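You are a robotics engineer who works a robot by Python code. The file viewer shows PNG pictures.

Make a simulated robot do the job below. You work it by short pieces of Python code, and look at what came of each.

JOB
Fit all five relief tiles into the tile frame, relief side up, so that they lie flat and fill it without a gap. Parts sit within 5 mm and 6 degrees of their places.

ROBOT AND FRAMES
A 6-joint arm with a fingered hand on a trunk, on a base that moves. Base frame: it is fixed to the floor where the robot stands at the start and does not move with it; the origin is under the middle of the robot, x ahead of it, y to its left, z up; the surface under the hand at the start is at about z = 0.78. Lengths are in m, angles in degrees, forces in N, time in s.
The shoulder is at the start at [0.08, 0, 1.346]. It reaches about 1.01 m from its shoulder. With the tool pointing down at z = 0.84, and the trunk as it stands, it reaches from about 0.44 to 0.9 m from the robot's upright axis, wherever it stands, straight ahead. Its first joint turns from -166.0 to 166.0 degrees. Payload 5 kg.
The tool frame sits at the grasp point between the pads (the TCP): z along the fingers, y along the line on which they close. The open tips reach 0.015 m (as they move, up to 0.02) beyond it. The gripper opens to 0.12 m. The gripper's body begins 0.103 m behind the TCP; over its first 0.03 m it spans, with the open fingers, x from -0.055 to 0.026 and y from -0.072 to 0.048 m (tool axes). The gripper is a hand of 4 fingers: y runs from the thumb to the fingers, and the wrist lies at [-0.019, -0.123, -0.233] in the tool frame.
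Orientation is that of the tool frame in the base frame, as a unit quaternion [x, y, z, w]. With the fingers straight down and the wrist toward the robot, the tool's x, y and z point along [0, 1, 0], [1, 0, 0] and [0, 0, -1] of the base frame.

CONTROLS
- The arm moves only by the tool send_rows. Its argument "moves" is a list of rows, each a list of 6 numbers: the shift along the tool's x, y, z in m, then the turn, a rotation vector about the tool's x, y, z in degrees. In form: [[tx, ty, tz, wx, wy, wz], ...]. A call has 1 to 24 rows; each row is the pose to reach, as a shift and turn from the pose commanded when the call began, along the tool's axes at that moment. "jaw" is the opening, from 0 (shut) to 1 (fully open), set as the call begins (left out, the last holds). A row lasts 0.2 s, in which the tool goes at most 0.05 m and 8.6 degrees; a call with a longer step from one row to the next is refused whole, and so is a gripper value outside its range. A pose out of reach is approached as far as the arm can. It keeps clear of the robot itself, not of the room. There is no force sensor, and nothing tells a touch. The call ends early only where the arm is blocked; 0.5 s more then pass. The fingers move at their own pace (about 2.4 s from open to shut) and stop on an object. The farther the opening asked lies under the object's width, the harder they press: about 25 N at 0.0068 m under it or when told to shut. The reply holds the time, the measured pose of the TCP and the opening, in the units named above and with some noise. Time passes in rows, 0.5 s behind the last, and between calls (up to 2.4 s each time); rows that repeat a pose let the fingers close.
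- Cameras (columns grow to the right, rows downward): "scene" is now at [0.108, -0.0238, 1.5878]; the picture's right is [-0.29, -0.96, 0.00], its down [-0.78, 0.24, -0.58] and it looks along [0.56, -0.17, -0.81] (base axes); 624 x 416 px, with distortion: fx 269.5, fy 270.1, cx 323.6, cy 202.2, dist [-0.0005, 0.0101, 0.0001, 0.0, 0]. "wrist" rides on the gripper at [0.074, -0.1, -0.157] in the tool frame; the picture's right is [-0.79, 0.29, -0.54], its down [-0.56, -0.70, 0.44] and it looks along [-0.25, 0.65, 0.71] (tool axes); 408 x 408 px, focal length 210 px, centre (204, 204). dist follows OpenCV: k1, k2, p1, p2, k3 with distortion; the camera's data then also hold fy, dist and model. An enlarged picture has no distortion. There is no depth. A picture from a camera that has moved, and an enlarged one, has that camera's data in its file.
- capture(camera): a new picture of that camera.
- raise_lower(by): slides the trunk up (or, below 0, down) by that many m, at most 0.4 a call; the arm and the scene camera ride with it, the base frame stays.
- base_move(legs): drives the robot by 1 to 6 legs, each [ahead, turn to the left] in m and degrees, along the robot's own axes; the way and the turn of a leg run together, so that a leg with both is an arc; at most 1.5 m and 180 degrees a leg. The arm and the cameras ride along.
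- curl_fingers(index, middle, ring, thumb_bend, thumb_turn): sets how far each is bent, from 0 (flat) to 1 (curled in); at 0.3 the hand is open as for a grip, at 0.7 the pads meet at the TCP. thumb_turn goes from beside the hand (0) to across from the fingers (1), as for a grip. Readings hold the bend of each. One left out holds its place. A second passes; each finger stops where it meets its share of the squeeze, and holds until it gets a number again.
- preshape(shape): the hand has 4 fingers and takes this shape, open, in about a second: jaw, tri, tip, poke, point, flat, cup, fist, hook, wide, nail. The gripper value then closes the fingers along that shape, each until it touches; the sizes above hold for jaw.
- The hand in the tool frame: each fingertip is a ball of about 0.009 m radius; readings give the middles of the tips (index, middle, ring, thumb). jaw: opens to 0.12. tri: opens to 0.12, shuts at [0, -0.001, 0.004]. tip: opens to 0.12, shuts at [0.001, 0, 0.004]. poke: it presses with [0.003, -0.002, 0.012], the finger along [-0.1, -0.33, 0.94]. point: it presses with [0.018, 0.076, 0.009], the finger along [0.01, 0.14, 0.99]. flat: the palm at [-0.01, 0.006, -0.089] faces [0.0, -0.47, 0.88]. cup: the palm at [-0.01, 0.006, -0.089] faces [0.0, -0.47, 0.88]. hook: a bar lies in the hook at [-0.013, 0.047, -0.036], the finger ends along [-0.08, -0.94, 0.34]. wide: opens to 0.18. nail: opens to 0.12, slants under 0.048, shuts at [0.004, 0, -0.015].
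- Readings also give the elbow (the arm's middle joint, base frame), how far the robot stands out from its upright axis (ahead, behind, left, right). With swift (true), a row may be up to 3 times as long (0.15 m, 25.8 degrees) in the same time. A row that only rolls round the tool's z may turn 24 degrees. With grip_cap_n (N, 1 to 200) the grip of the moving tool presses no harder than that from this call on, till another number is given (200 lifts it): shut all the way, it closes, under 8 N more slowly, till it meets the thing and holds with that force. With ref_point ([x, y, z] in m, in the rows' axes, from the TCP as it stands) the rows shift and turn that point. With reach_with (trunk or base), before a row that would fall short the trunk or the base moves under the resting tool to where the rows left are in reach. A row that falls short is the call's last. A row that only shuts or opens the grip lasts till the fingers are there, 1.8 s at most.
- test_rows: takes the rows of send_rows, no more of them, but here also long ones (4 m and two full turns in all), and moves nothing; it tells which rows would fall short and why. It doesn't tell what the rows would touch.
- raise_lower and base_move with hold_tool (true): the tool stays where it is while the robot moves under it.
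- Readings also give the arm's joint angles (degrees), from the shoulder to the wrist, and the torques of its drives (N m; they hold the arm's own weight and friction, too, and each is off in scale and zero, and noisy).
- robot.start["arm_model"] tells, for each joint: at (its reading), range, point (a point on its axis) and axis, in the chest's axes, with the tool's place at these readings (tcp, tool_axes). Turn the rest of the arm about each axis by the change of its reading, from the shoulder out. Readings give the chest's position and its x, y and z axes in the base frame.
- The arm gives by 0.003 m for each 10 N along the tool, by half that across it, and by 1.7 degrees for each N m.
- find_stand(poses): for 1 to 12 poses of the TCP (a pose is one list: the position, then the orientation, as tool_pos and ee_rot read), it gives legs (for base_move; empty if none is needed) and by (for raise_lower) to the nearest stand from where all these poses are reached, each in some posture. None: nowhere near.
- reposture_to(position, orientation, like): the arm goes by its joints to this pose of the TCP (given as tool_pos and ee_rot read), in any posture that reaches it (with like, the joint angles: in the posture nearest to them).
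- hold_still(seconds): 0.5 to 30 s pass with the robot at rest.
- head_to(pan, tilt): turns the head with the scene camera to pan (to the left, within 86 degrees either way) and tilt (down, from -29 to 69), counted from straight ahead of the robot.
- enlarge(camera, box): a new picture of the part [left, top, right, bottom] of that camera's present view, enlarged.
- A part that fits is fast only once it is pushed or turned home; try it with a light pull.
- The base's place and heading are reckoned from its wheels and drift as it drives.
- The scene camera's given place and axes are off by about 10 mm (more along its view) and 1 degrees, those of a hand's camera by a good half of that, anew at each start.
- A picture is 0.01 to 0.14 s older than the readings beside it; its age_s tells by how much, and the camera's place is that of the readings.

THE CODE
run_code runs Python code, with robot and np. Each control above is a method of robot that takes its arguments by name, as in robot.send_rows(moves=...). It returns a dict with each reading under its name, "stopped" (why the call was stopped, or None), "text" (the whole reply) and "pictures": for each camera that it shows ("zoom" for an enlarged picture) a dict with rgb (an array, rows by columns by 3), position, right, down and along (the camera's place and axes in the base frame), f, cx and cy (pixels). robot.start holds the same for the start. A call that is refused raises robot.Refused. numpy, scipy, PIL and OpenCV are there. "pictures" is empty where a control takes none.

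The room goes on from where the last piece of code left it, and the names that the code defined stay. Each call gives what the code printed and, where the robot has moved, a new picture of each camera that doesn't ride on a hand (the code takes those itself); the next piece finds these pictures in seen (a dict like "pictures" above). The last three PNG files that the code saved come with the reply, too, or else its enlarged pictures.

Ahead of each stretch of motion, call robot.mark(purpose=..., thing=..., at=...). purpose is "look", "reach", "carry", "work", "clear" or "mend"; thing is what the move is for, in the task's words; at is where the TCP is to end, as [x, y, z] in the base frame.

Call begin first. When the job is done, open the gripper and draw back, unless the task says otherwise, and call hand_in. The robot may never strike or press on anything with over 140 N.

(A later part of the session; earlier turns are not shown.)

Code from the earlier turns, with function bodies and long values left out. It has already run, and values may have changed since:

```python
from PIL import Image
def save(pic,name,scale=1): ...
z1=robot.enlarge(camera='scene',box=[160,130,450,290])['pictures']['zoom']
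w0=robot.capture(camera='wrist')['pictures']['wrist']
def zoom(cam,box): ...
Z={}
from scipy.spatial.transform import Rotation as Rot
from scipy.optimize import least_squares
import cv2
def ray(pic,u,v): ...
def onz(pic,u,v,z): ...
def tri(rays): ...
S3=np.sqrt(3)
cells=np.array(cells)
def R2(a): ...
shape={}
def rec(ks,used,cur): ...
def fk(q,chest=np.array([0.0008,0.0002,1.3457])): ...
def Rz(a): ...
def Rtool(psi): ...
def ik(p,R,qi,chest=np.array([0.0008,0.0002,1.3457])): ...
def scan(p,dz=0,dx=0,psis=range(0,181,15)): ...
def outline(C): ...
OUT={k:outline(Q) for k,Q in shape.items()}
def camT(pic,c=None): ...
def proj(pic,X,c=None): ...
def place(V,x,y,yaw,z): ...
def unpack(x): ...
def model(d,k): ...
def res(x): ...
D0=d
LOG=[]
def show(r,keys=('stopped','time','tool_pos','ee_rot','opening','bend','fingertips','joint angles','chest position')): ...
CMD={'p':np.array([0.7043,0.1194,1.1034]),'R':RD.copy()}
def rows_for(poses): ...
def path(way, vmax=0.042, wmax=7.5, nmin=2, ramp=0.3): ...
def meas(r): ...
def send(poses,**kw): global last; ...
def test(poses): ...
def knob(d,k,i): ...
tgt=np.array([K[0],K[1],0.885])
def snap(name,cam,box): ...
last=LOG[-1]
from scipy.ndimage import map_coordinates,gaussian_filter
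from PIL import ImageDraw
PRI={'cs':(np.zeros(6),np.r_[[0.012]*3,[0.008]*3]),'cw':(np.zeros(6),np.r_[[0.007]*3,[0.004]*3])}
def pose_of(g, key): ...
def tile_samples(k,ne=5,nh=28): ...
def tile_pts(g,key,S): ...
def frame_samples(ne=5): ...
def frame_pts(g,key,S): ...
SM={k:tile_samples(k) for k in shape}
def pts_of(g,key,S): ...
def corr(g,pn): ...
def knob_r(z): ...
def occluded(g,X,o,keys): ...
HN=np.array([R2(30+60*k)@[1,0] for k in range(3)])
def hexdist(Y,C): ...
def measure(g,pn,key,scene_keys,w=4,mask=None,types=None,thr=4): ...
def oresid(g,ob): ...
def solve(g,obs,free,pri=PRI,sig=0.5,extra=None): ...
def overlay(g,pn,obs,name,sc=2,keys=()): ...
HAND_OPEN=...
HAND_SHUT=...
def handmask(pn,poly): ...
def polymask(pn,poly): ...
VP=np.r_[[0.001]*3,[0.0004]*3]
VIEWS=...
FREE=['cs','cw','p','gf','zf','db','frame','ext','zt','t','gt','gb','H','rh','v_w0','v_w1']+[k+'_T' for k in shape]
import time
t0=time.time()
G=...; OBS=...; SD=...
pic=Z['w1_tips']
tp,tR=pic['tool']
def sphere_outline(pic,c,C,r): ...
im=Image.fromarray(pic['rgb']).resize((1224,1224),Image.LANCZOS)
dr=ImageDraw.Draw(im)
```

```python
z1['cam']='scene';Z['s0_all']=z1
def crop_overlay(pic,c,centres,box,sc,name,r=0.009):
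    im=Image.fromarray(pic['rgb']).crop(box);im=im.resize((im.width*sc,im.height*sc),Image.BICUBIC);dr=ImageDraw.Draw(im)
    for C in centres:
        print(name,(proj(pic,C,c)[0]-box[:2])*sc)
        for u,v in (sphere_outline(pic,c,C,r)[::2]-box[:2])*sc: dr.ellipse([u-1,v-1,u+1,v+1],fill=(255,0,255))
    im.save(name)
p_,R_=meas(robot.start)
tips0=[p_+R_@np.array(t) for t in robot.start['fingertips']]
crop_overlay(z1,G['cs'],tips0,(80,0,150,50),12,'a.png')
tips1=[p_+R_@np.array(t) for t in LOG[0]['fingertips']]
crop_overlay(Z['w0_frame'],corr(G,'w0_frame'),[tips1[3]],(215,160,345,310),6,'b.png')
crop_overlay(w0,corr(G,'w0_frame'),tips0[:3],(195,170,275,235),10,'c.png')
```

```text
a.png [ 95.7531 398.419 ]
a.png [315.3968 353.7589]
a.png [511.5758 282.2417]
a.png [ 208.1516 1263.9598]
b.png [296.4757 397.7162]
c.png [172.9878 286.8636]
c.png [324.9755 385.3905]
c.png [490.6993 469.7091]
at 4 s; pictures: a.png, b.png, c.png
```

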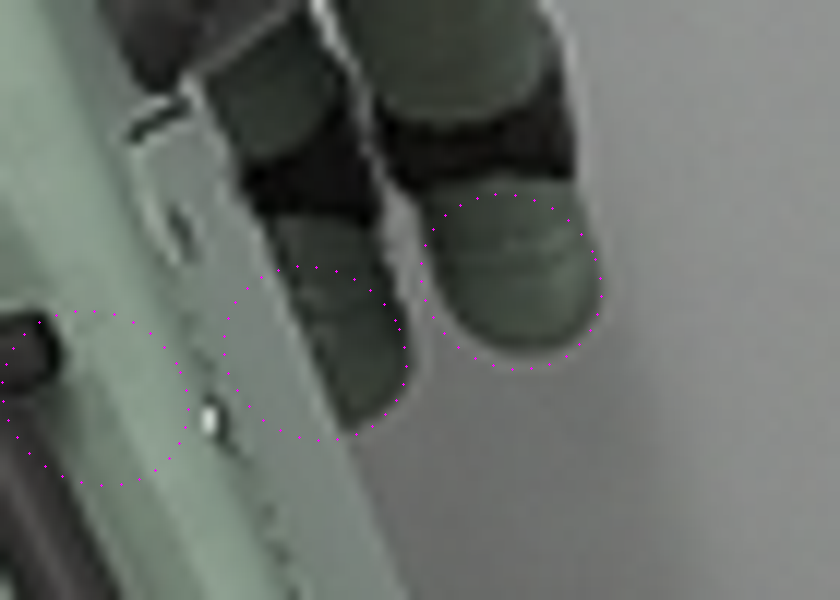

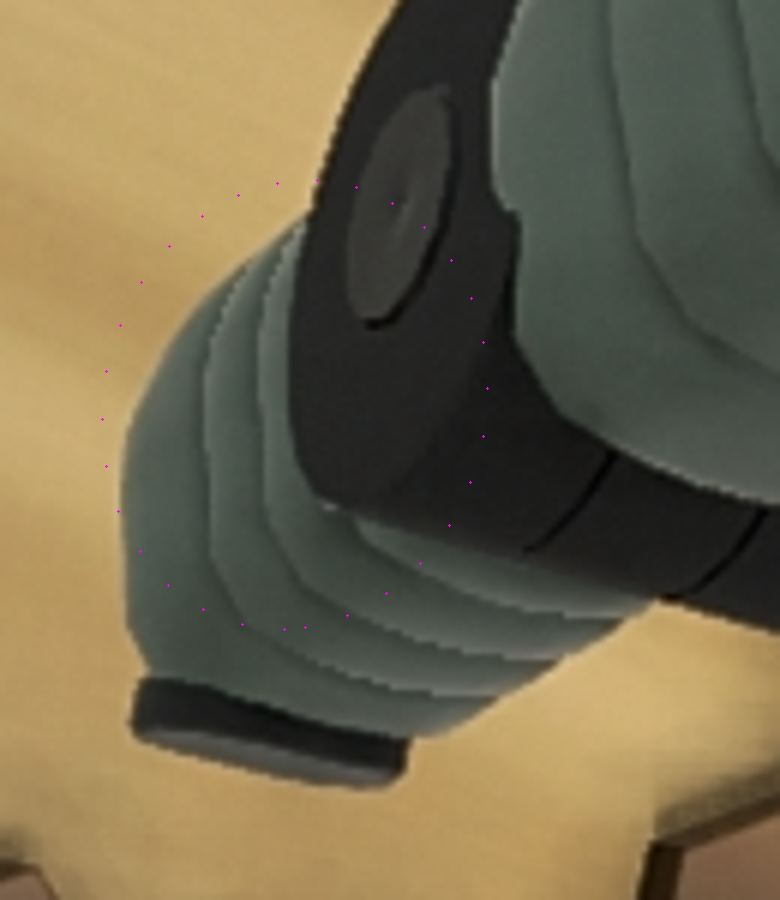

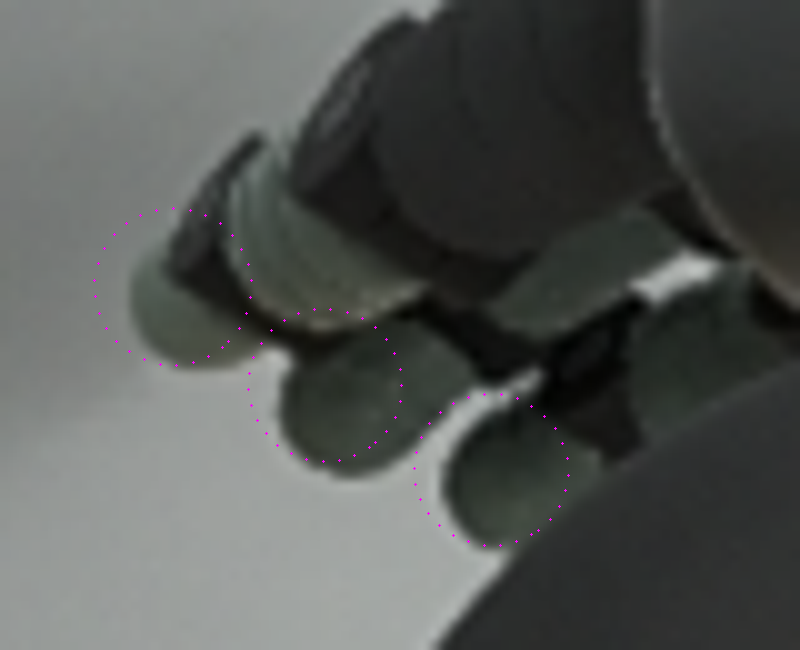

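```python
w0['cam']='wrist';Z['w0_all']=w0
TIPOBS=[('s0_all',tips0[2],np.array([519,272])/12+[80,0]),('s0_all',tips0[1],np.array([327,347])/12+[80,0]),
 ('w0_all',tips0[0],np.array([200,300])/10+[195,170]),('w0_all',tips0[1],np.array([352,405])/10+[195,170]),('w0_all',tips0[2],np.array([515,478])/10+[195,170]),
 ('w1_tips',tp+tR@np.array(last['fingertips'][0]),np.array([382,413])/3),('w1_tips',tp+tR@np.array(last['fingertips'][1]),np.array([597,558])/3)]
def tipres(h):
    return [(proj(Z[pn],C,corr(h,pn))[0]-m)*np.linalg.norm(C-Z[pn]['position'])/Z[pn]['f']/0.001 for pn,C,m in TIPOBS]
G,SD=solve(G,OBS,FREE,sig=0.4,extra=tipres)
for k in FREE:print(k,np.round(G[k],5).tolist(),np.round(SD[k],5).tolist())
print(np.array(tipres(G)))
def knobs(g,key):
    R,o=pose_of(g,key);return np.c_[shape[key.split('_')[0]]*g['p'][0],np.full(len(shape[key.split('_')[0]]),g['H'][0])]@R.T+o
print(knobs(G,'red_T'))
# knob profile from the side view of green
pic=Z['w1_green'];im=Image.fromarray(pic['rgb']).resize((1224,1224),Image.LANCZOS);dr=ImageDraw.Draw(im)
Kg=knobs(G,'green_T')
for c_ in Kg[2:]:
  for dz,rr in[(0.002,0.0102),(0.012,0.0102),(0.021,0.0185)]:
    th=np.linspace(0,2*np.pi,50)
    for u,v in proj(pic,c_+np.c_[rr*np.cos(th),rr*np.sin(th),-dz+0*th],corr(G,'w1_green'))*3: dr.ellipse([u-1,v-1,u+1,v+1],fill=(255,0,255))
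im.crop((300,500,1000,1224)).resize((1400,1448)).save('a.png')
```

```text
cs [0.008, 0.00054, -0.01755, -0.00105, 0.00418, 0.00321] [0.00044, 0.00097, 0.00123, 0.00104, 0.00064, 0.00124]
cw [0.00294, 0.00055, 0.00596, -0.00064, -0.00281, 0.00352] [0.00107, 0.00105, 0.00131, 0.00051, 0.0005, 0.00121]
p [0.04399] [6e-05]
gf [0.0005] [3e-05]
zf [0.80285] [0.00109]
db [0.00962] [5e-05]
frame [0.70158, 0.00243, 1.86834] [0.00095, 0.00046, 0.08799]
ext [0.09799, -0.098, 0.12794, -0.12794] [0.00015, 0.00015, 0.00018, 0.00018]
zt [0.78147] [0.0011]
t [0.0101] [0.0001]
gt [0.0007] [3e-05]
gb [0.00159] [6e-05]
H [0.03106] [8e-05]
rh [0.00586] [1e-05]
v_w0 [-0.0007, 0.00104, -0.00018, -0.00016, -0.00013, 0.00014] [0.00076, 0.00073, 0.00072, 0.00033, 0.00037, 0.00035]
v_w1 [0.00075, -0.00103, 0.0003, 0.00015, 0.0001, -0.00011] [0.00076, 0.00073, 0.00072, 0.00033, 0.00037, 0.00035]
white_T [0.6912, 0.24599, -22.67711] [0.00101, 0.00047, 0.09016]
yellow_T [0.73669, -0.25084, 1.54187] [0.00105, 0.00066, 0.10944]
red_T [0.54746, -0.17611, -5.03759] [0.00092, 0.00063, 0.09341]
blue_T [0.78201, -0.45378, 0.94722] [0.00122, 0.00091, 0.09659]
green_T [0.60345, -0.54164, -15.92711] [0.00123, 0.00101, 0.09456]
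[[ 0.5901 -0.0847]
 [ 0.0133 -0.4812]
 [-0.5595 -0.1731]
 [-0.4662 -0.8599]
 [ 0.0456  0.6074]
 [-0.4997  0.2966]
 [ 0.4483 -0.0115]]
[[ 0.5513 -0.1323  0.8125]
 [ 0.5475 -0.1761  0.8125]
 [ 0.5436 -0.2199  0.8125]]
at 4 s; pictures: a.png
```

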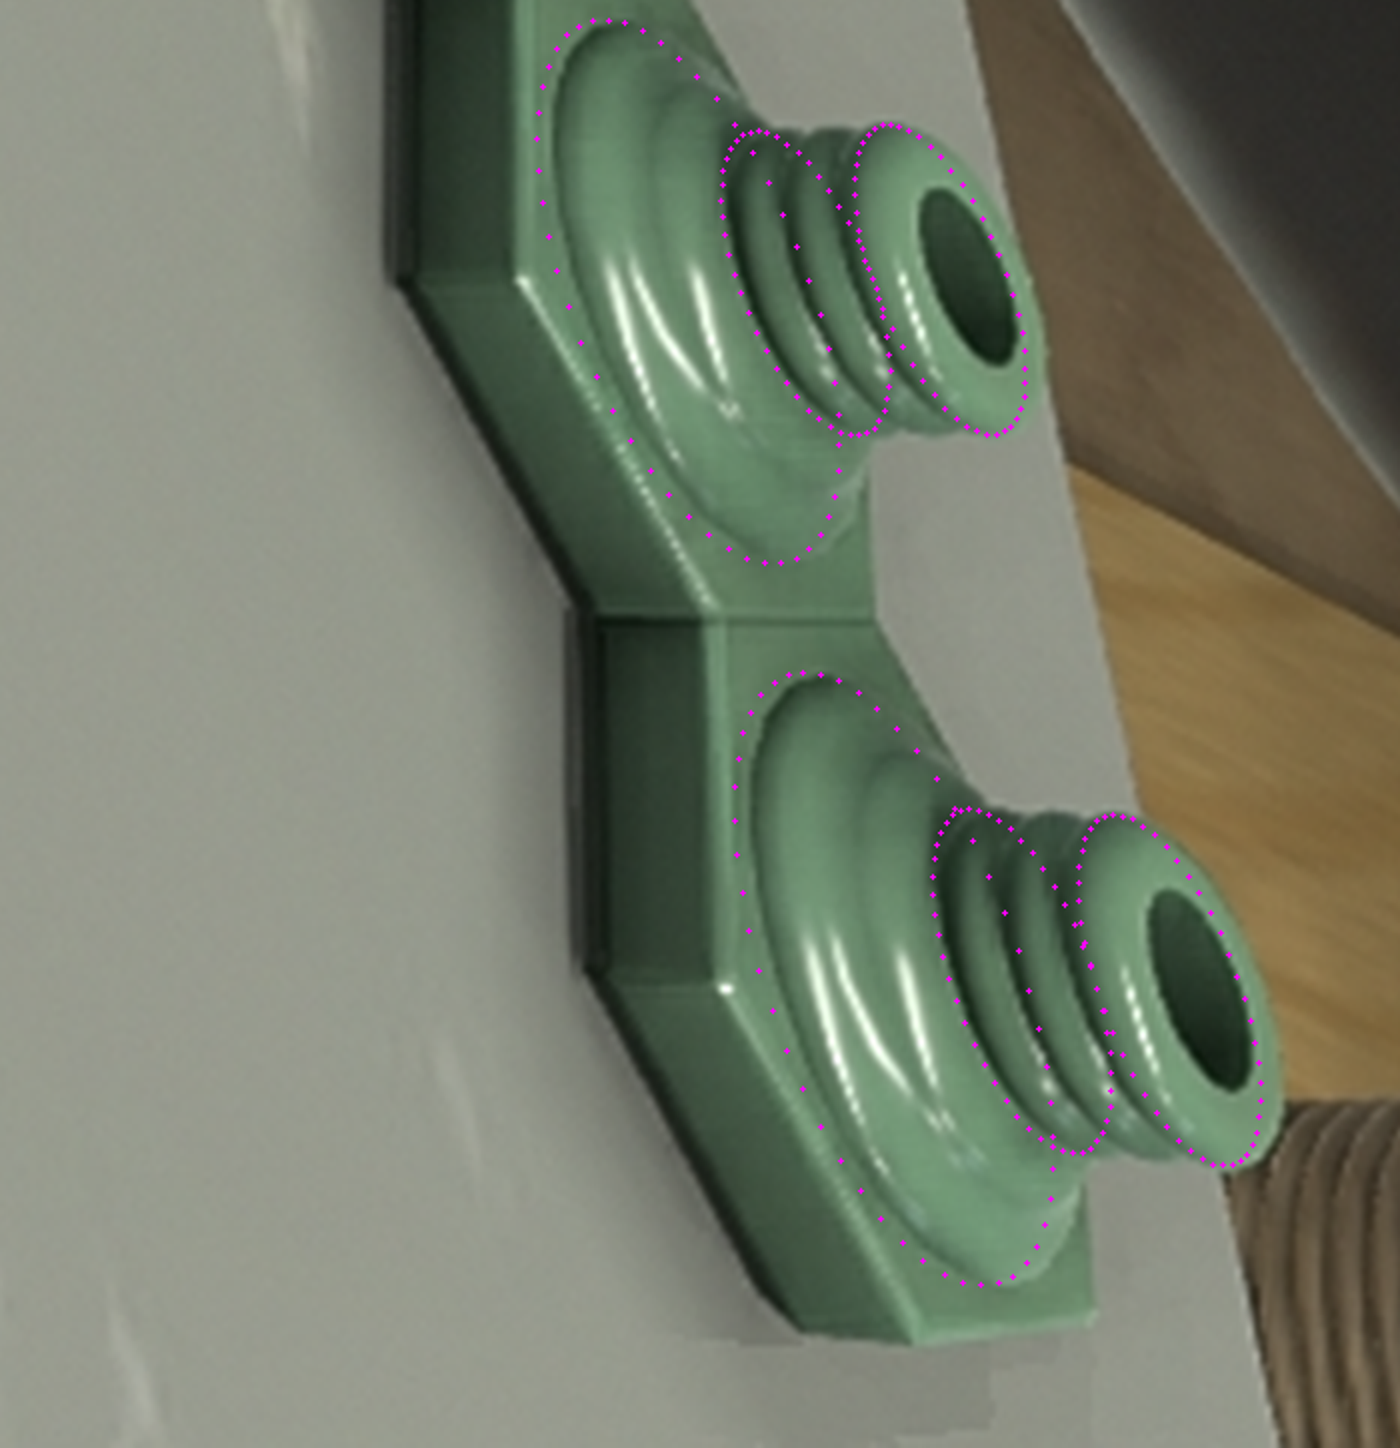

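```python
CAMOFF=np.array([0.0733,-0.099,-0.1579]);CAMROT=Rot.from_rotvec([[-34.7875,47.9858,140.479],[-35.0098,48.1675,140.6488]],degrees=True).mean().as_matrix()
def tool_from_cam(pic):
    R,o=camT(pic);Rt=R@CAMROT.T;return o-Rt@CAMOFF,Rt
def report(pic):
    p,R=tool_from_cam(pic);print('cam-derived tool',p,'minus cmd mm',((p-CMD['p'])*1000).round(1),'rot',np.degrees(Rot.from_matrix(R@CMD['R'].T).as_rotvec()).round(2));return p-CMD['p']
off=report(Z['w1_tips'])
KOFF=np.array([-0.0007,0.0008,-0.0025])   # knob top in the tool frame when held
Kt=knobs(G,'red_T')[1];Rg=Rtool(-5.2)
goal=Kt-Rg@KOFF-off;print(goal)
robot.mark(purpose='reach',thing='red relief tile',at=goal.tolist())
r=send(path([(np.r_[goal[:2],0.845],Rg),(goal,Rg)],vmax=0.025))
snap('w2_red','wrist',[120,175,280,335]);report(Z['w2_red'])
overlay(G,'w2_red',[],'a.png',sc=3,keys=['red_T'])
```

```text
cam-derived tool [ 0.5418 -0.1766  0.8859] minus cmd mm [-1.1 -0.6  0.9] rot [-0.1  -0.16  0.29]
[ 0.5478 -0.1747  0.8091]
n 5 stopped None t 5.5 pos [ 0.5495 -0.1752  0.8124] err mm [ 1.7 -0.5  3.3] rot err [-0.25 -0.23  0.26] open 0.0289
 q [28.0, 3.5, 0.0, 110.3, 13.9, -79.0, -21.6] chest [0.0008, 0.0001, 1.3457] tips [[0.0112, 0.0231, 0.0049], [-0.0114, 0.0254, 0.005], [-0.0327, -0.0079, -0.0652], [-0.0013, -0.0256, 0.0038]]
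cam-derived tool [ 0.547  -0.175   0.8117] minus cmd mm [-0.7 -0.3  2.6] rot [-0.21 -0.3   0.26]
at 5 s; pictures: scene, a.png
```

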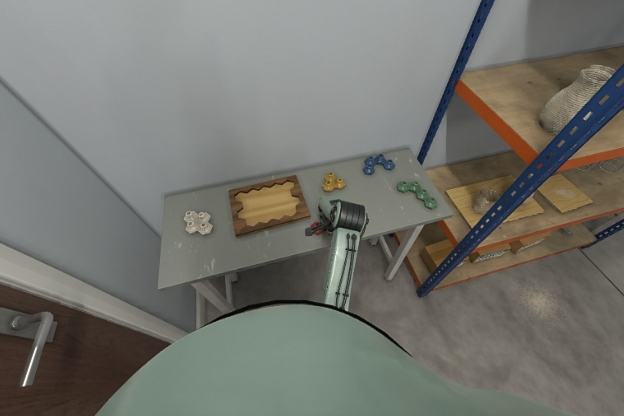

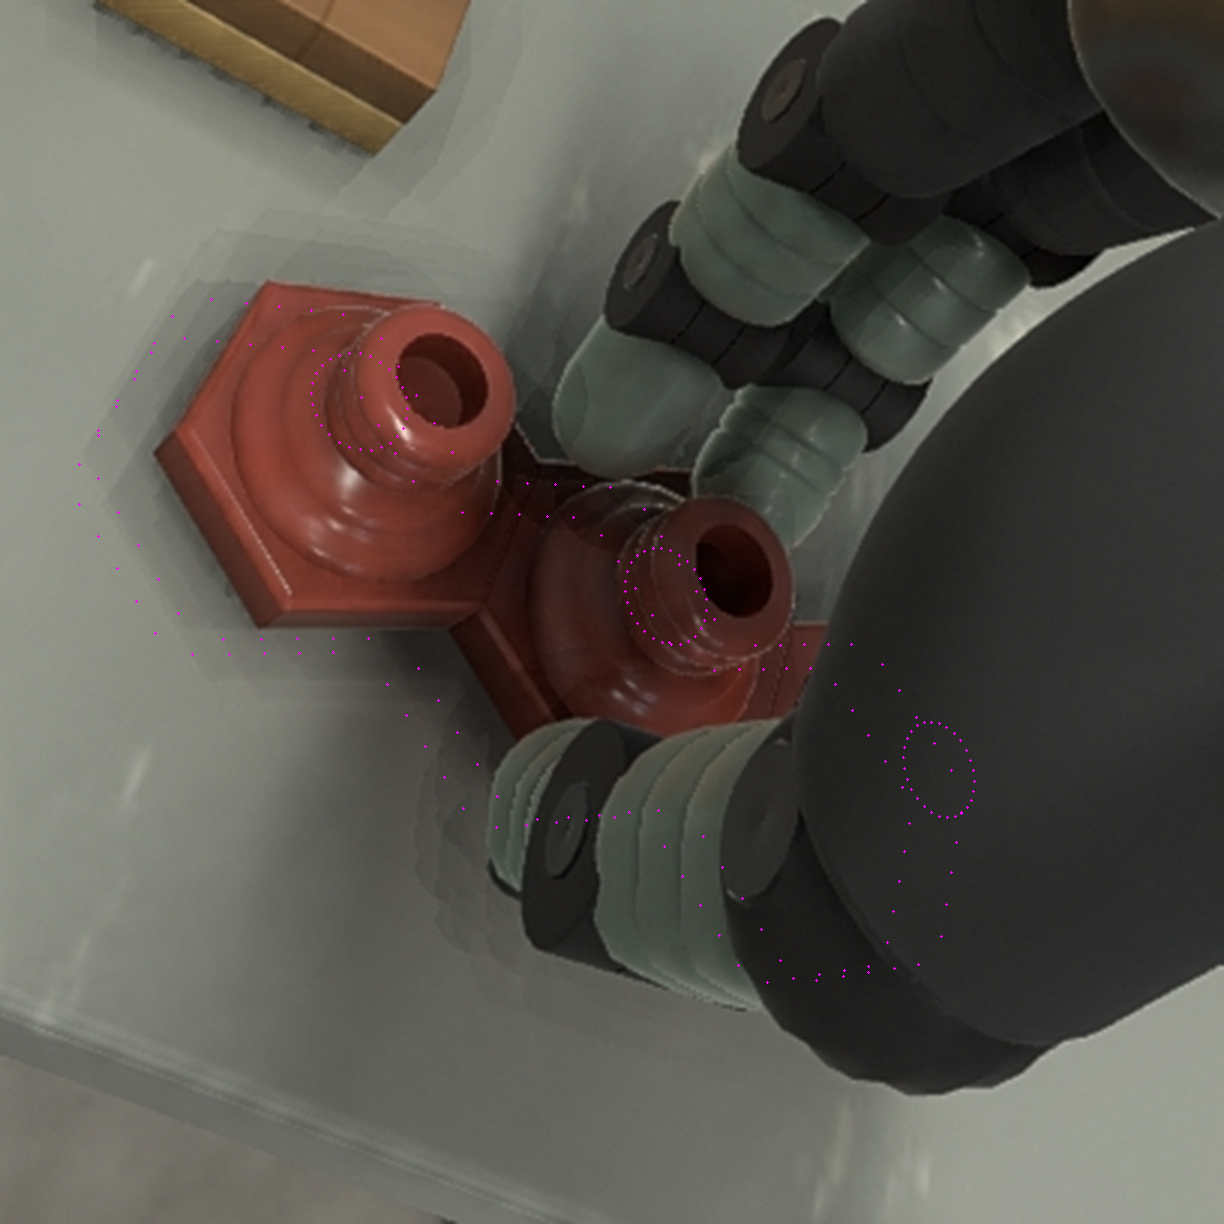

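```python
snap('w2_all','wrist',[0,0,408,408]);overlay(G,'w2_all',[],'a.png',sc=3,keys=['red_T','frame','green_T','yellow_T'])
snap('s2_red','scene',[275,190,379,259]);overlay(G,'s2_red',[],'b.png',sc=2,keys=['red_T','frame'])
print(last['text'])
```

```text
time: 5.5
tool_pos: [0.5495, -0.1752, 0.8124]
ee_rot: [0.737, 0.676, 0.0, 0.003]
opening: 0.0289
shape: tri
bend: [0.59, 0.58, 0.95, 0.61, 1.0]
fingertips: [[0.0112, 0.0231, 0.0049], [-0.0114, 0.0254, 0.005], [-0.0327, -0.0079, -0.0652], [-0.0013, -0.0256, 0.0038]]
joint angles: [28.0, 3.5, 0.0, 110.3, 13.9, -79.0, -21.6]
joint torques: [-0.56, 10.77, 0.25, 8.32, 0.43, 0.16, 0.09]
elbow: [0.1371, -0.0289, 0.9428]
joints allow a turn about the tool's z of: [100.0, -80.0]
trunk travel left (down, up): [-0.625, 0.215]
robot x, y, heading: [-0.0021, -0.003, 0.1]
stands out: [0.62, 0.296, 0.338, 0.338]
chest position: [0.0008, 0.0001, 1.3457]
chest axes: [[1.0, 0.0, -0.0001], [0.0, 1.0, 0.0], [0.0001, 0.0, 1.0]]
head pan, tilt: [-17.0, 54.5]
at 5 s; pictures: a.png, b.png
```

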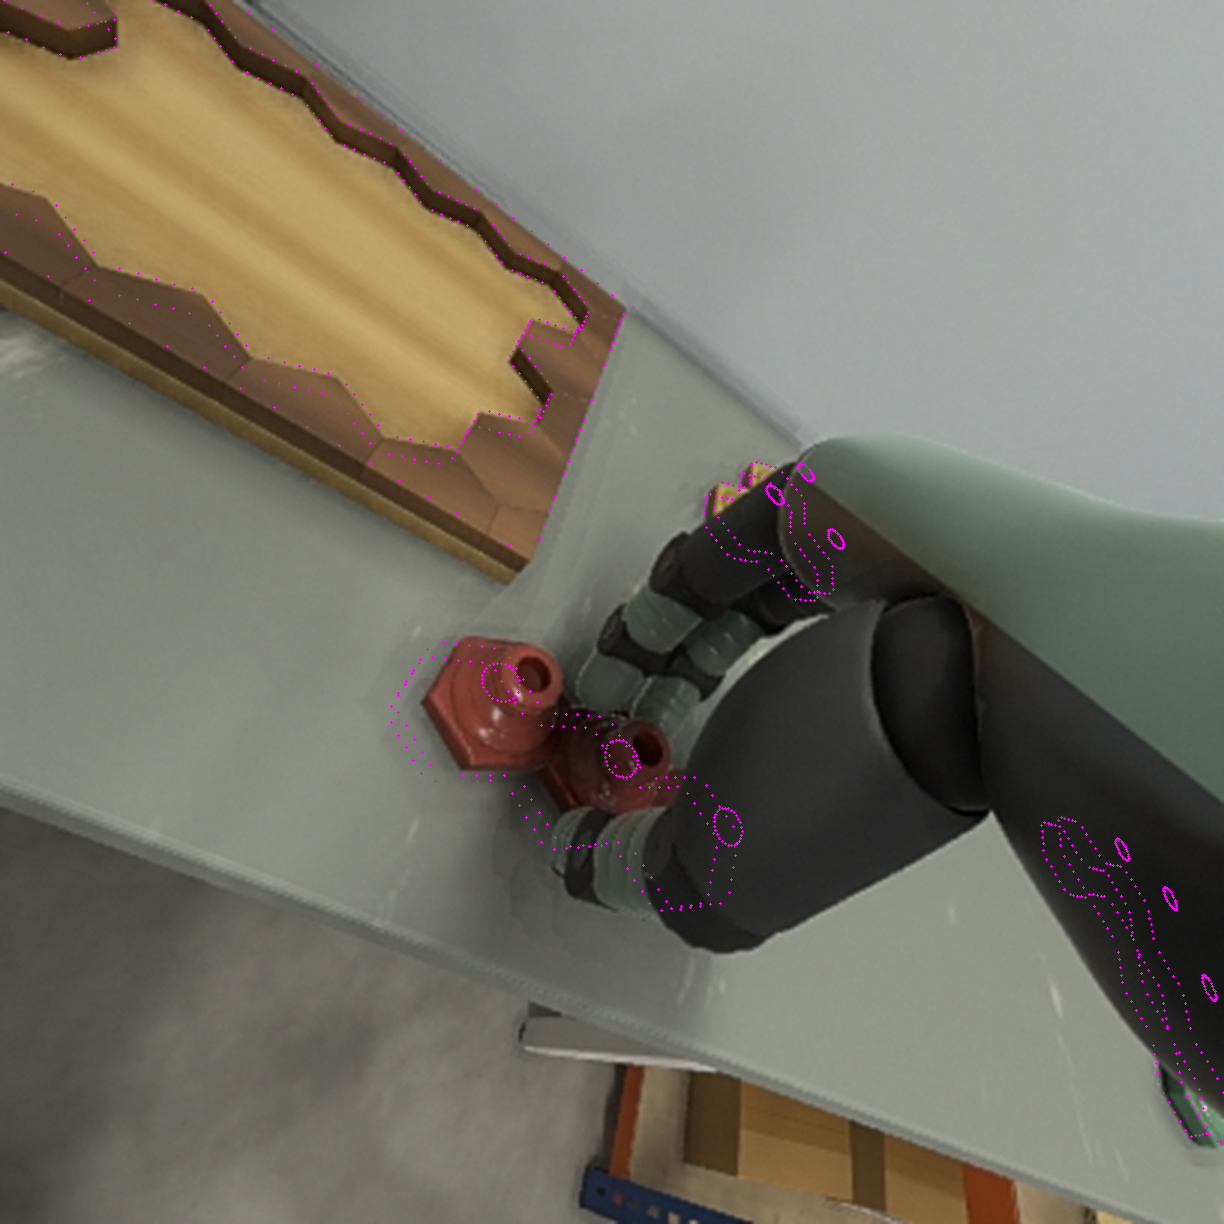

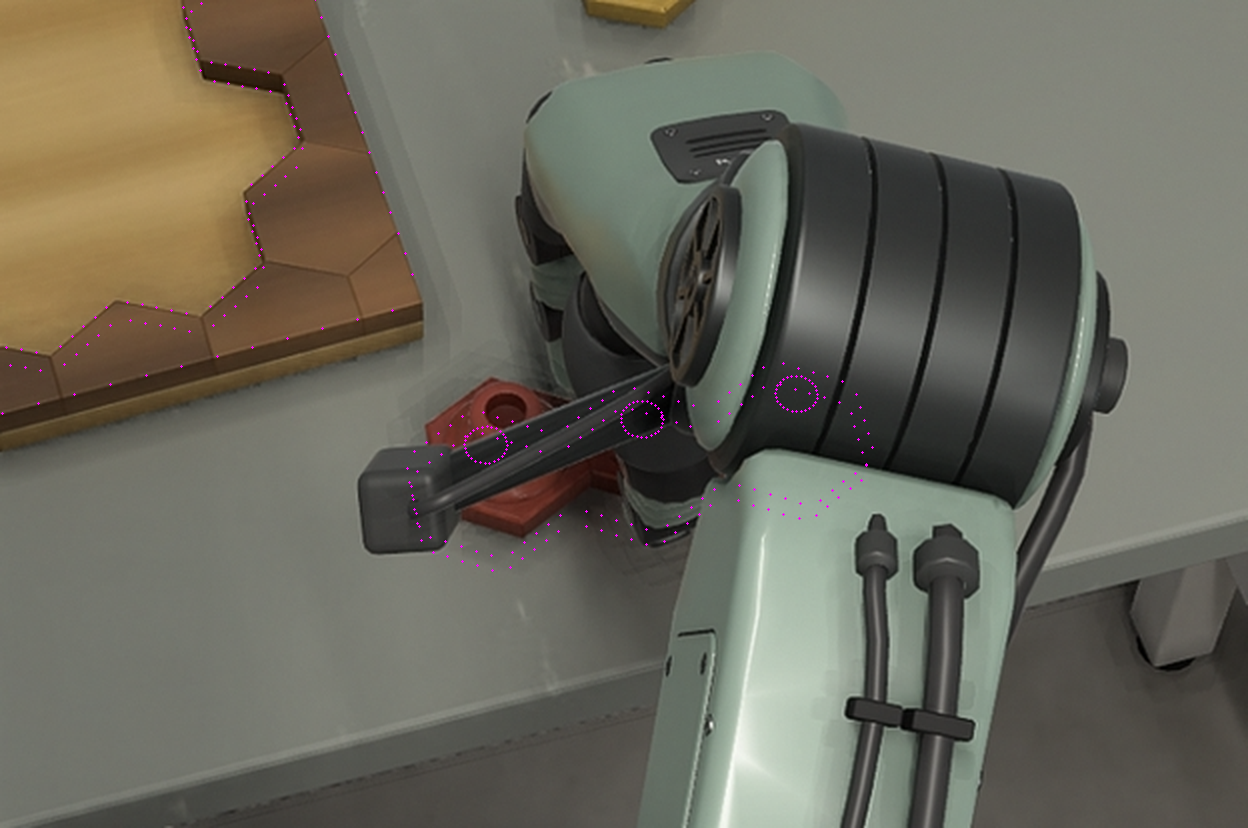

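```python
G['v_w2']=np.zeros(6);PRI['v_w2']=(np.zeros(6),VP)
snap('w2_frame','wrist',[0,0,215,215]);handmask('w2_frame',HAND_SHUT)
pic=Z['w2_red'];m=np.zeros((408,408),np.uint8)
cv2.fillPoly(m,[(np.array([(540,400),(620,180),(750,0),(1224,0),(1224,1224),(470,1224),(470,790),(520,725),(590,705),(760,705),(790,620),(810,540),(770,485),(690,485),(600,490),(550,460)])/3).astype(np.int32)],1);pic['mask']=m>0
polymask('s2_red',[(350,440),(540,395),(510,40),(1248,40),(1248,828),(600,828),(610,450),(460,520),(450,560),(350,560)])
def fit_holes(g,key,items,free_key=None):
    # items: (pn, cell, u, v) in picture pixels
    def f(x):
        h=dict(g);h[key]=x;Kk=knobs(h,key)
        r=[proj(Z[pn],Kk[i],corr(h,pn))[0]-[u,v] for pn,i,u,v in items]
        if len(x)==6: r.append(x[4:6]/3)
        return np.concatenate(r)
    s=least_squares(f,g[key],x_scale='jac');g[key]=s.x;print(key,s.x,s.fun.round(1))
G['red_A']=np.r_[G['red_T'],G['zt'],0,0]
fit_holes(G,'red_A',[('w2_red',0,442/3,381/3),('w2_red',1,735/3,571/3),('s2_red',0,506/2,409/2)])
for w_,sg in[(5,1),(3,0.5),(2.5,0.4)]:
    ob=[measure(G,'w2_red','red_A',['red_A'],w=w_),measure(G,'s2_red','red_A',['red_A'],w=w_),measure(G,'w2_frame','frame',['frame'],w=w_)]
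    G,sd=solve(G,ob,['red_A','v_w2'],sig=sg)
print(G['red_A'],sd,G['v_w2'])
p_,R_=tool_from_cam(Z['w2_red'])
print('knobs in tool',(knobs(G,'red_A')-p_)@R_*1000)
overlay(G,'w2_red',ob,'a.png',sc=3)
print([ (l['time'],l['joint torques']) for l in LOG])
```

```text
red_A [ 0.5548 -0.1854 -6.8495  0.7816 -1.5316  0.184 ] [ 0.6 -1.3 -0.2 -0.1  0.9  2.  -0.5  0.1]
[ 0.5563 -0.1844 -5.2812  0.7819 -0.3539 -0.0226] {'red_A': array([0.0002, 0.0001, 0.1265, 0.0002, 0.1539, 0.141 ]), 'v_w2': array([0.0004, 0.0004, 0.0003, 0.0001, 0.0001, 0.0001])} [ 0.0004  0.     -0.0003  0.0001 -0.0011  0.0009]
knobs in tool [[ 35.6369  10.2846  -1.049 ]
 [ -8.3563  10.0211  -1.1779]
 [-52.3494   9.7577  -1.3068]]
[(0.9, [-0.37, 26.09, 0.76, 6.16, 0.07, 1.3, 0.08]), (4.0, [-1.82, 14.93, 0.29, 9.65, 0.46, 1.06, 0.1]), (5.5, [-0.56, 10.77, 0.25, 8.32, 0.43, 0.16, 0.09])]
at 5 s; pictures: a.png
```

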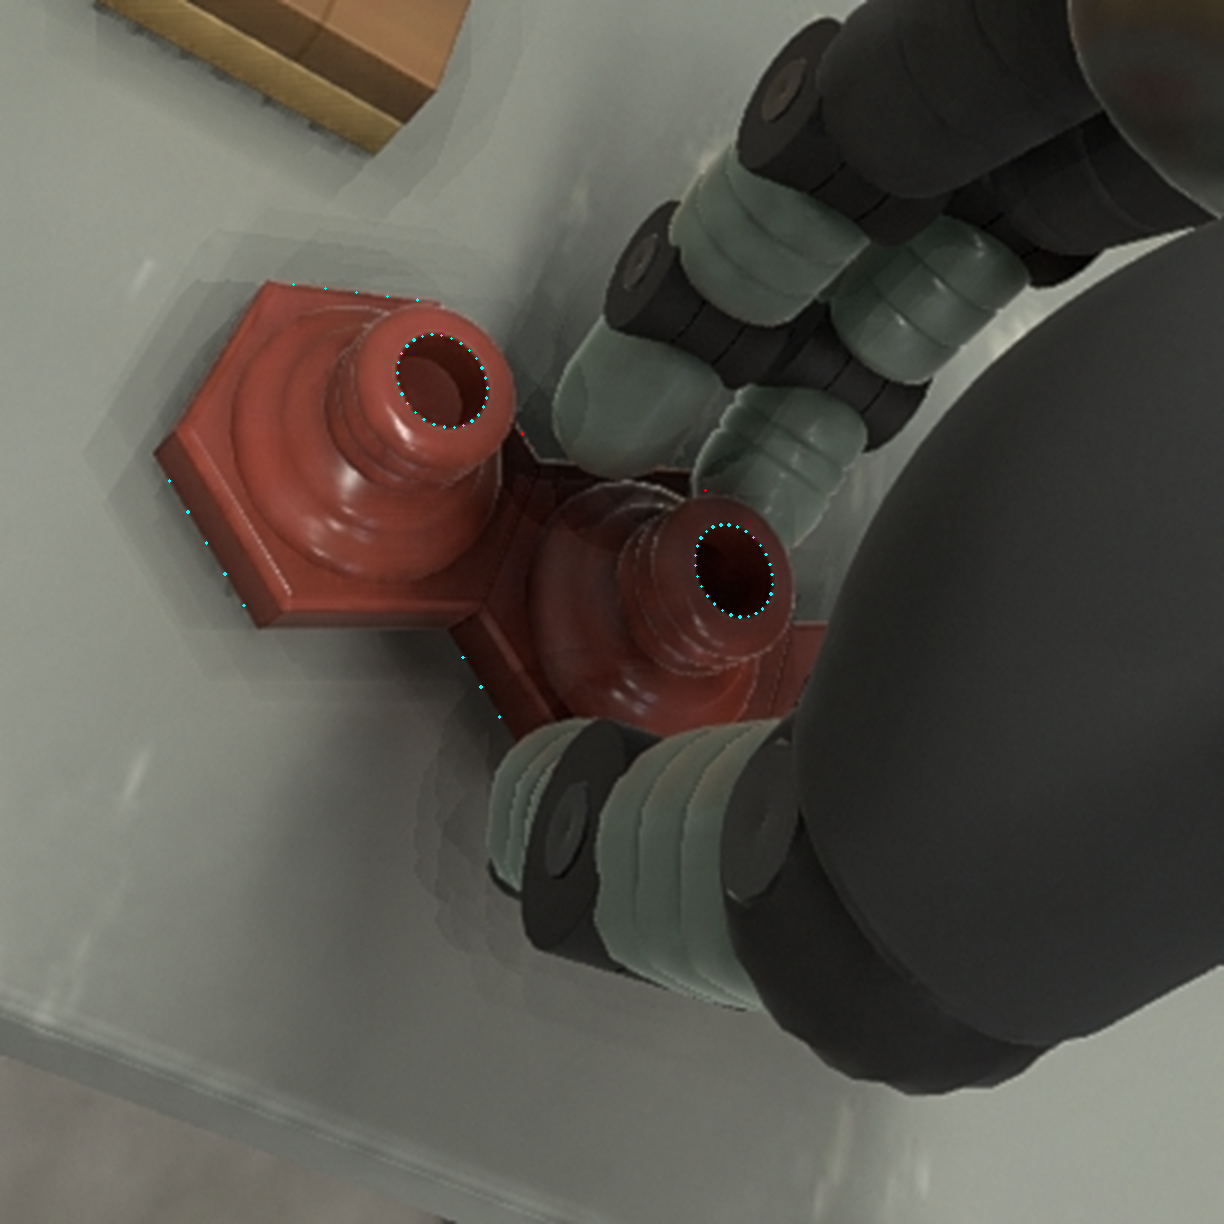

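```python
snap('w2_c','wrist',[185,215,255,285])
tp2,tR2=tool_from_cam(Z['w2_c'])
T2=[tp2+tR2@np.array(t) for t in last['fingertips']]
crop_overlay(Z['w2_c'],corr(G,'w2_c'),[T2[0],T2[1],T2[3]],(0,0,408,408),3,'a.png')
crop_overlay(Z['s2_red'],G['cs'],[T2[0],T2[1],T2[3]],(200,130,400,300),6,'b.png')
sv=dict(CMD);CMD.update(p=tgt,R=Rtool(-5.2))
print(np.array(rows_for(path([(np.r_[goal[:2],0.845],Rg),(goal,Rg)],vmax=0.025))))
CMD.update(sv)
print(fk(np.array(last['joint angles']),np.array(last['chest position']))[0])
```

```text
a.png [267.1894 266.4119]
a.png [585.8517 439.166 ]
a.png [ 187.9763 1180.2511]
b.png [548.4945 327.4314]
b.png [778.1628 268.8006]
b.png [787.1182 745.3408]
[[ 0.0004  0.0011  0.006   0.      0.     -0.    ]
 [ 0.0013  0.0038  0.0241  0.      0.     -0.    ]
 [ 0.0017  0.0048  0.0515  0.      0.     -0.    ]
 [ 0.0017  0.0048  0.0698  0.      0.     -0.    ]
 [ 0.0017  0.0048  0.0759  0.      0.     -0.    ]]
[ 0.5506 -0.1751  0.8113]
at 5 s; pictures: a.png, b.png
```

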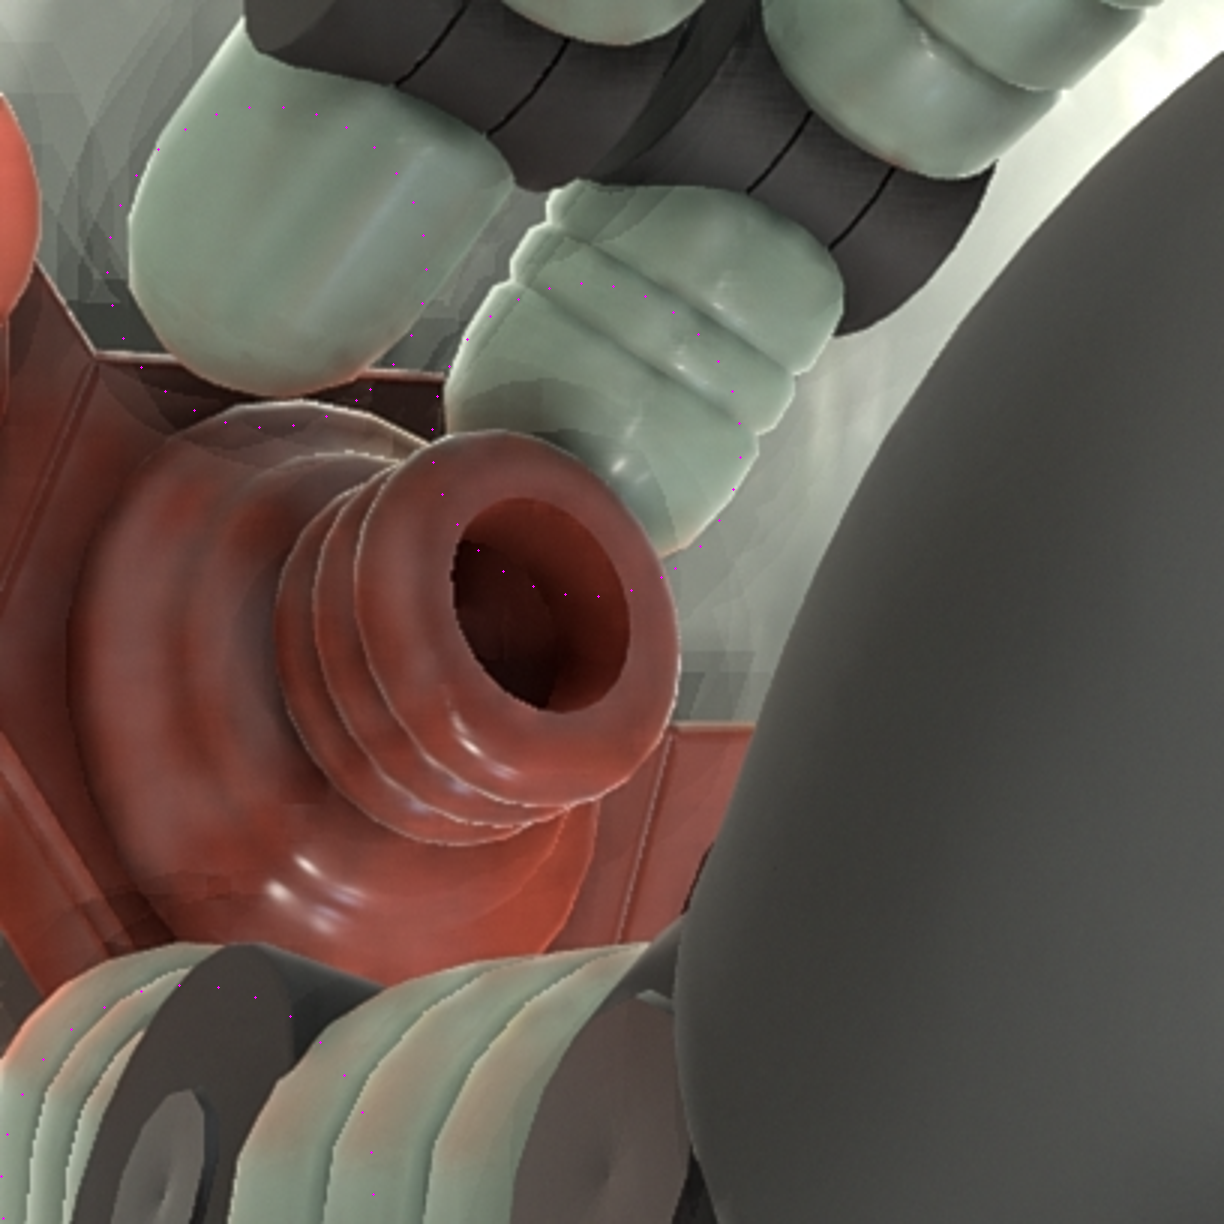

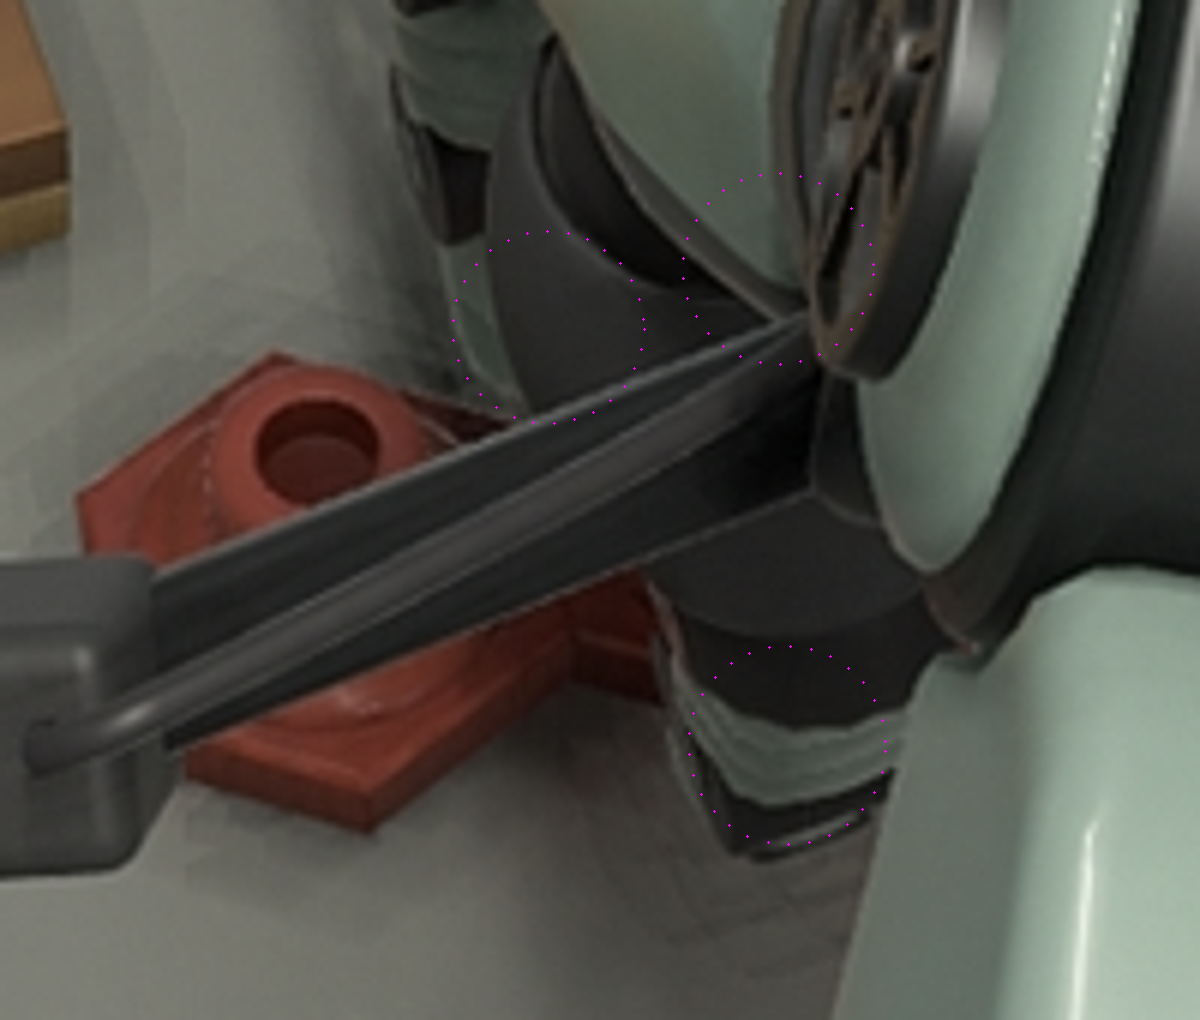

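```python
def tool_true(g,pn):
    R,o=camT(Z[pn],corr(g,pn));c=g['cw']
    Rn=R@Rot.from_rotvec(c[:3]).as_matrix().T;on=o-Rn@c[3:];Rt=Rn@CAMROT.T
    return on-Rt@CAMOFF,Rt
p_,R_=tool_true(G,'w2_red');print(p_,(p_-CMD['p'])*1000,(knobs(G,'red_A')-p_)@R_*1000)
Kt=knobs(G,'red_A')[1];Kt[2]=G['zt'][0]+G['H'][0]
off=np.array([-0.0003,-0.0005,0.0009])
goal=Kt-Rg@KOFF-off;print(goal,CMD['p'])
c0=CMD['p'].copy();dxy=np.r_[(goal-c0)[:2],0]
robot.mark(purpose='mend',thing='red relief tile',at=goal.tolist())
r=send([(c0+dxy*0.08+[0,0,0.003],Rg),(c0+dxy*0.4+[0,0,0.0045],Rg),(c0+dxy*0.85+[0,0,0.003],Rg),(goal,Rg)])
print(r['joint torques'])
snap('w3_red','wrist',[120,175,280,335]);report(Z['w3_red'])
overlay(G,'w3_red',[],'a.png',sc=3,keys=['red_A'])
```

```text
[ 0.5485 -0.1749  0.8116] [ 0.7547 -0.1364  2.5045] [[ 35.3402   8.8285  -1.1184]
 [ -8.6529   8.5465  -1.2411]
 [-52.646    8.2646  -1.3637]]
[ 0.5559 -0.1829  0.8091] [ 0.5478 -0.1747  0.8091]
n 4 stopped None t 6.7 pos [ 0.5572 -0.1833  0.8101] err mm [ 1.3 -0.4  1. ] rot err [-0.17 -0.15  0.26] open 0.0293
 q [28.6, 4.9, 0.0, 108.5, 14.1, -79.0, -22.0] chest [0.0007, -0.0, 1.3457] tips [[0.0112, 0.0231, 0.0049], [-0.0109, 0.0236, 0.0047], [-0.0327, -0.0079, -0.0652], [-0.0013, -0.0256, 0.0038]]
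[-1.27, 13.98, 1.05, 9.97, 0.64, 1.07, 0.2]
cam-derived tool [ 0.5563 -0.1823  0.8103] minus cmd mm [0.4 0.6 1.2] rot [-0.12 -0.16  0.34]
at 7 s; pictures: scene, a.png
```

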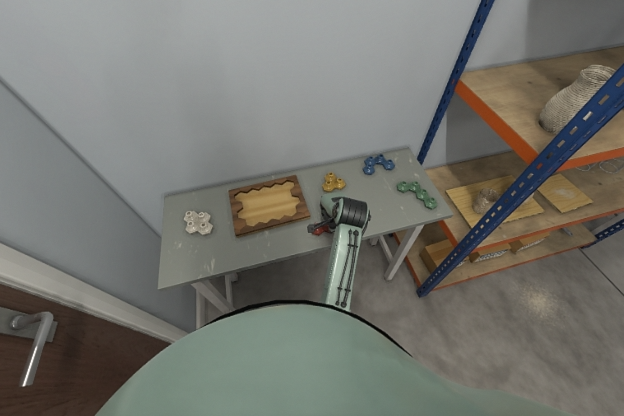

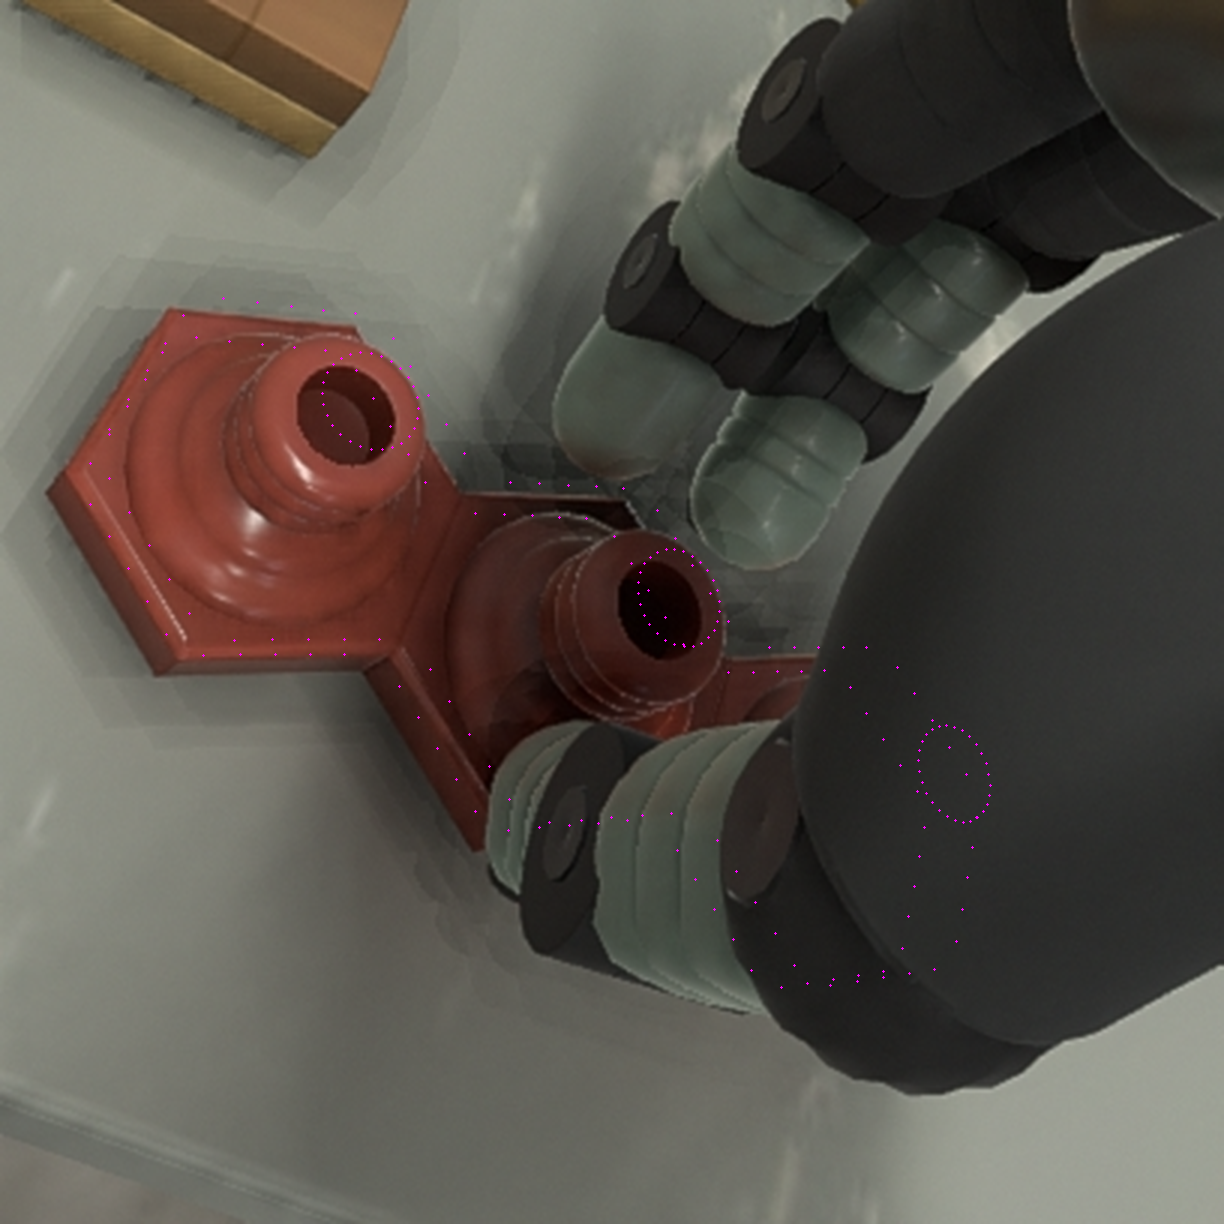

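```python
VP=np.r_[[0.0015]*3,[0.0008]*3]
def newview(v): G['v_'+v]=np.zeros(6);PRI['v_'+v]=(np.zeros(6),VP)
for v in ['w0','w1','w2']: PRI['v_'+v]=(np.zeros(6),VP)
newview('w3');Z['w3_red']['mask']=Z['w2_red']['mask']
G['red_B']=np.r_[G['red_A'][:3],G['zt'],0,0]
fit_holes(G,'red_B',[('w3_red',0,346/3,415/3),('w3_red',1,659/3,610/3)])
for w_,sg in[(5,1),(3,0.5)]:
    ob=[measure(G,'w3_red','red_B',['red_B'],w=w_)];G,sd=solve(G,ob,['red_B'],sig=sg)
p_,R_=tool_true(G,'w3_red');kk=(knobs(G,'red_B')-p_)@R_*1000;print(G['red_B'],kk)
assert np.abs(kk[1][:2]).max()<4
robot.mark(purpose='reach',thing='red relief tile',at=CMD['p'].tolist())
r=send([(CMD['p'],CMD['R'])],jaw=0,grip_cap_n=15)
print(r['joint torques'],r['bend'])
snap('w4_red','wrist',[120,175,280,335]);report(Z['w4_red'])
overlay(G,'w4_red',[],'a.png',sc=3,keys=['red_B'])
```

```text
red_B [ 0.5539 -0.1823 -4.6214  0.7812 -0.      0.    ] [-0.  0. -0. -0. -0.  0.]
[ 0.5537 -0.1825 -4.8014  0.7815 -0.3577  0.2855] [[ 43.816   -2.493   -1.9768]
 [ -0.1776  -2.4499  -2.1887]
 [-44.1712  -2.4068  -2.4006]]
n 1 stopped None t 8.0 pos [ 0.5563 -0.1834  0.8105] err mm [ 0.4 -0.5  1.4] rot err [-0.25 -0.23  0.26] open 0.012
 q [28.5, 4.9, 0.0, 108.7, 14.1, -79.0, -22.0] chest [0.0005, 0.0001, 1.3457] tips [[0.0109, 0.0119, 0.0044], [-0.0113, 0.0142, 0.004], [-0.0334, -0.0082, -0.07], [0.0, -0.0175, 0.0027]]
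[-1.01, 13.46, 0.33, 9.25, 0.55, 1.0, 0.13] [0.67, 0.66, 0.97, 0.64, 1.0]
cam-derived tool [ 0.5551 -0.1835  0.8107] minus cmd mm [-0.8 -0.5  1.6] rot [-0.25 -0.22  0.3 ]
at 8 s; pictures: scene, a.png
```

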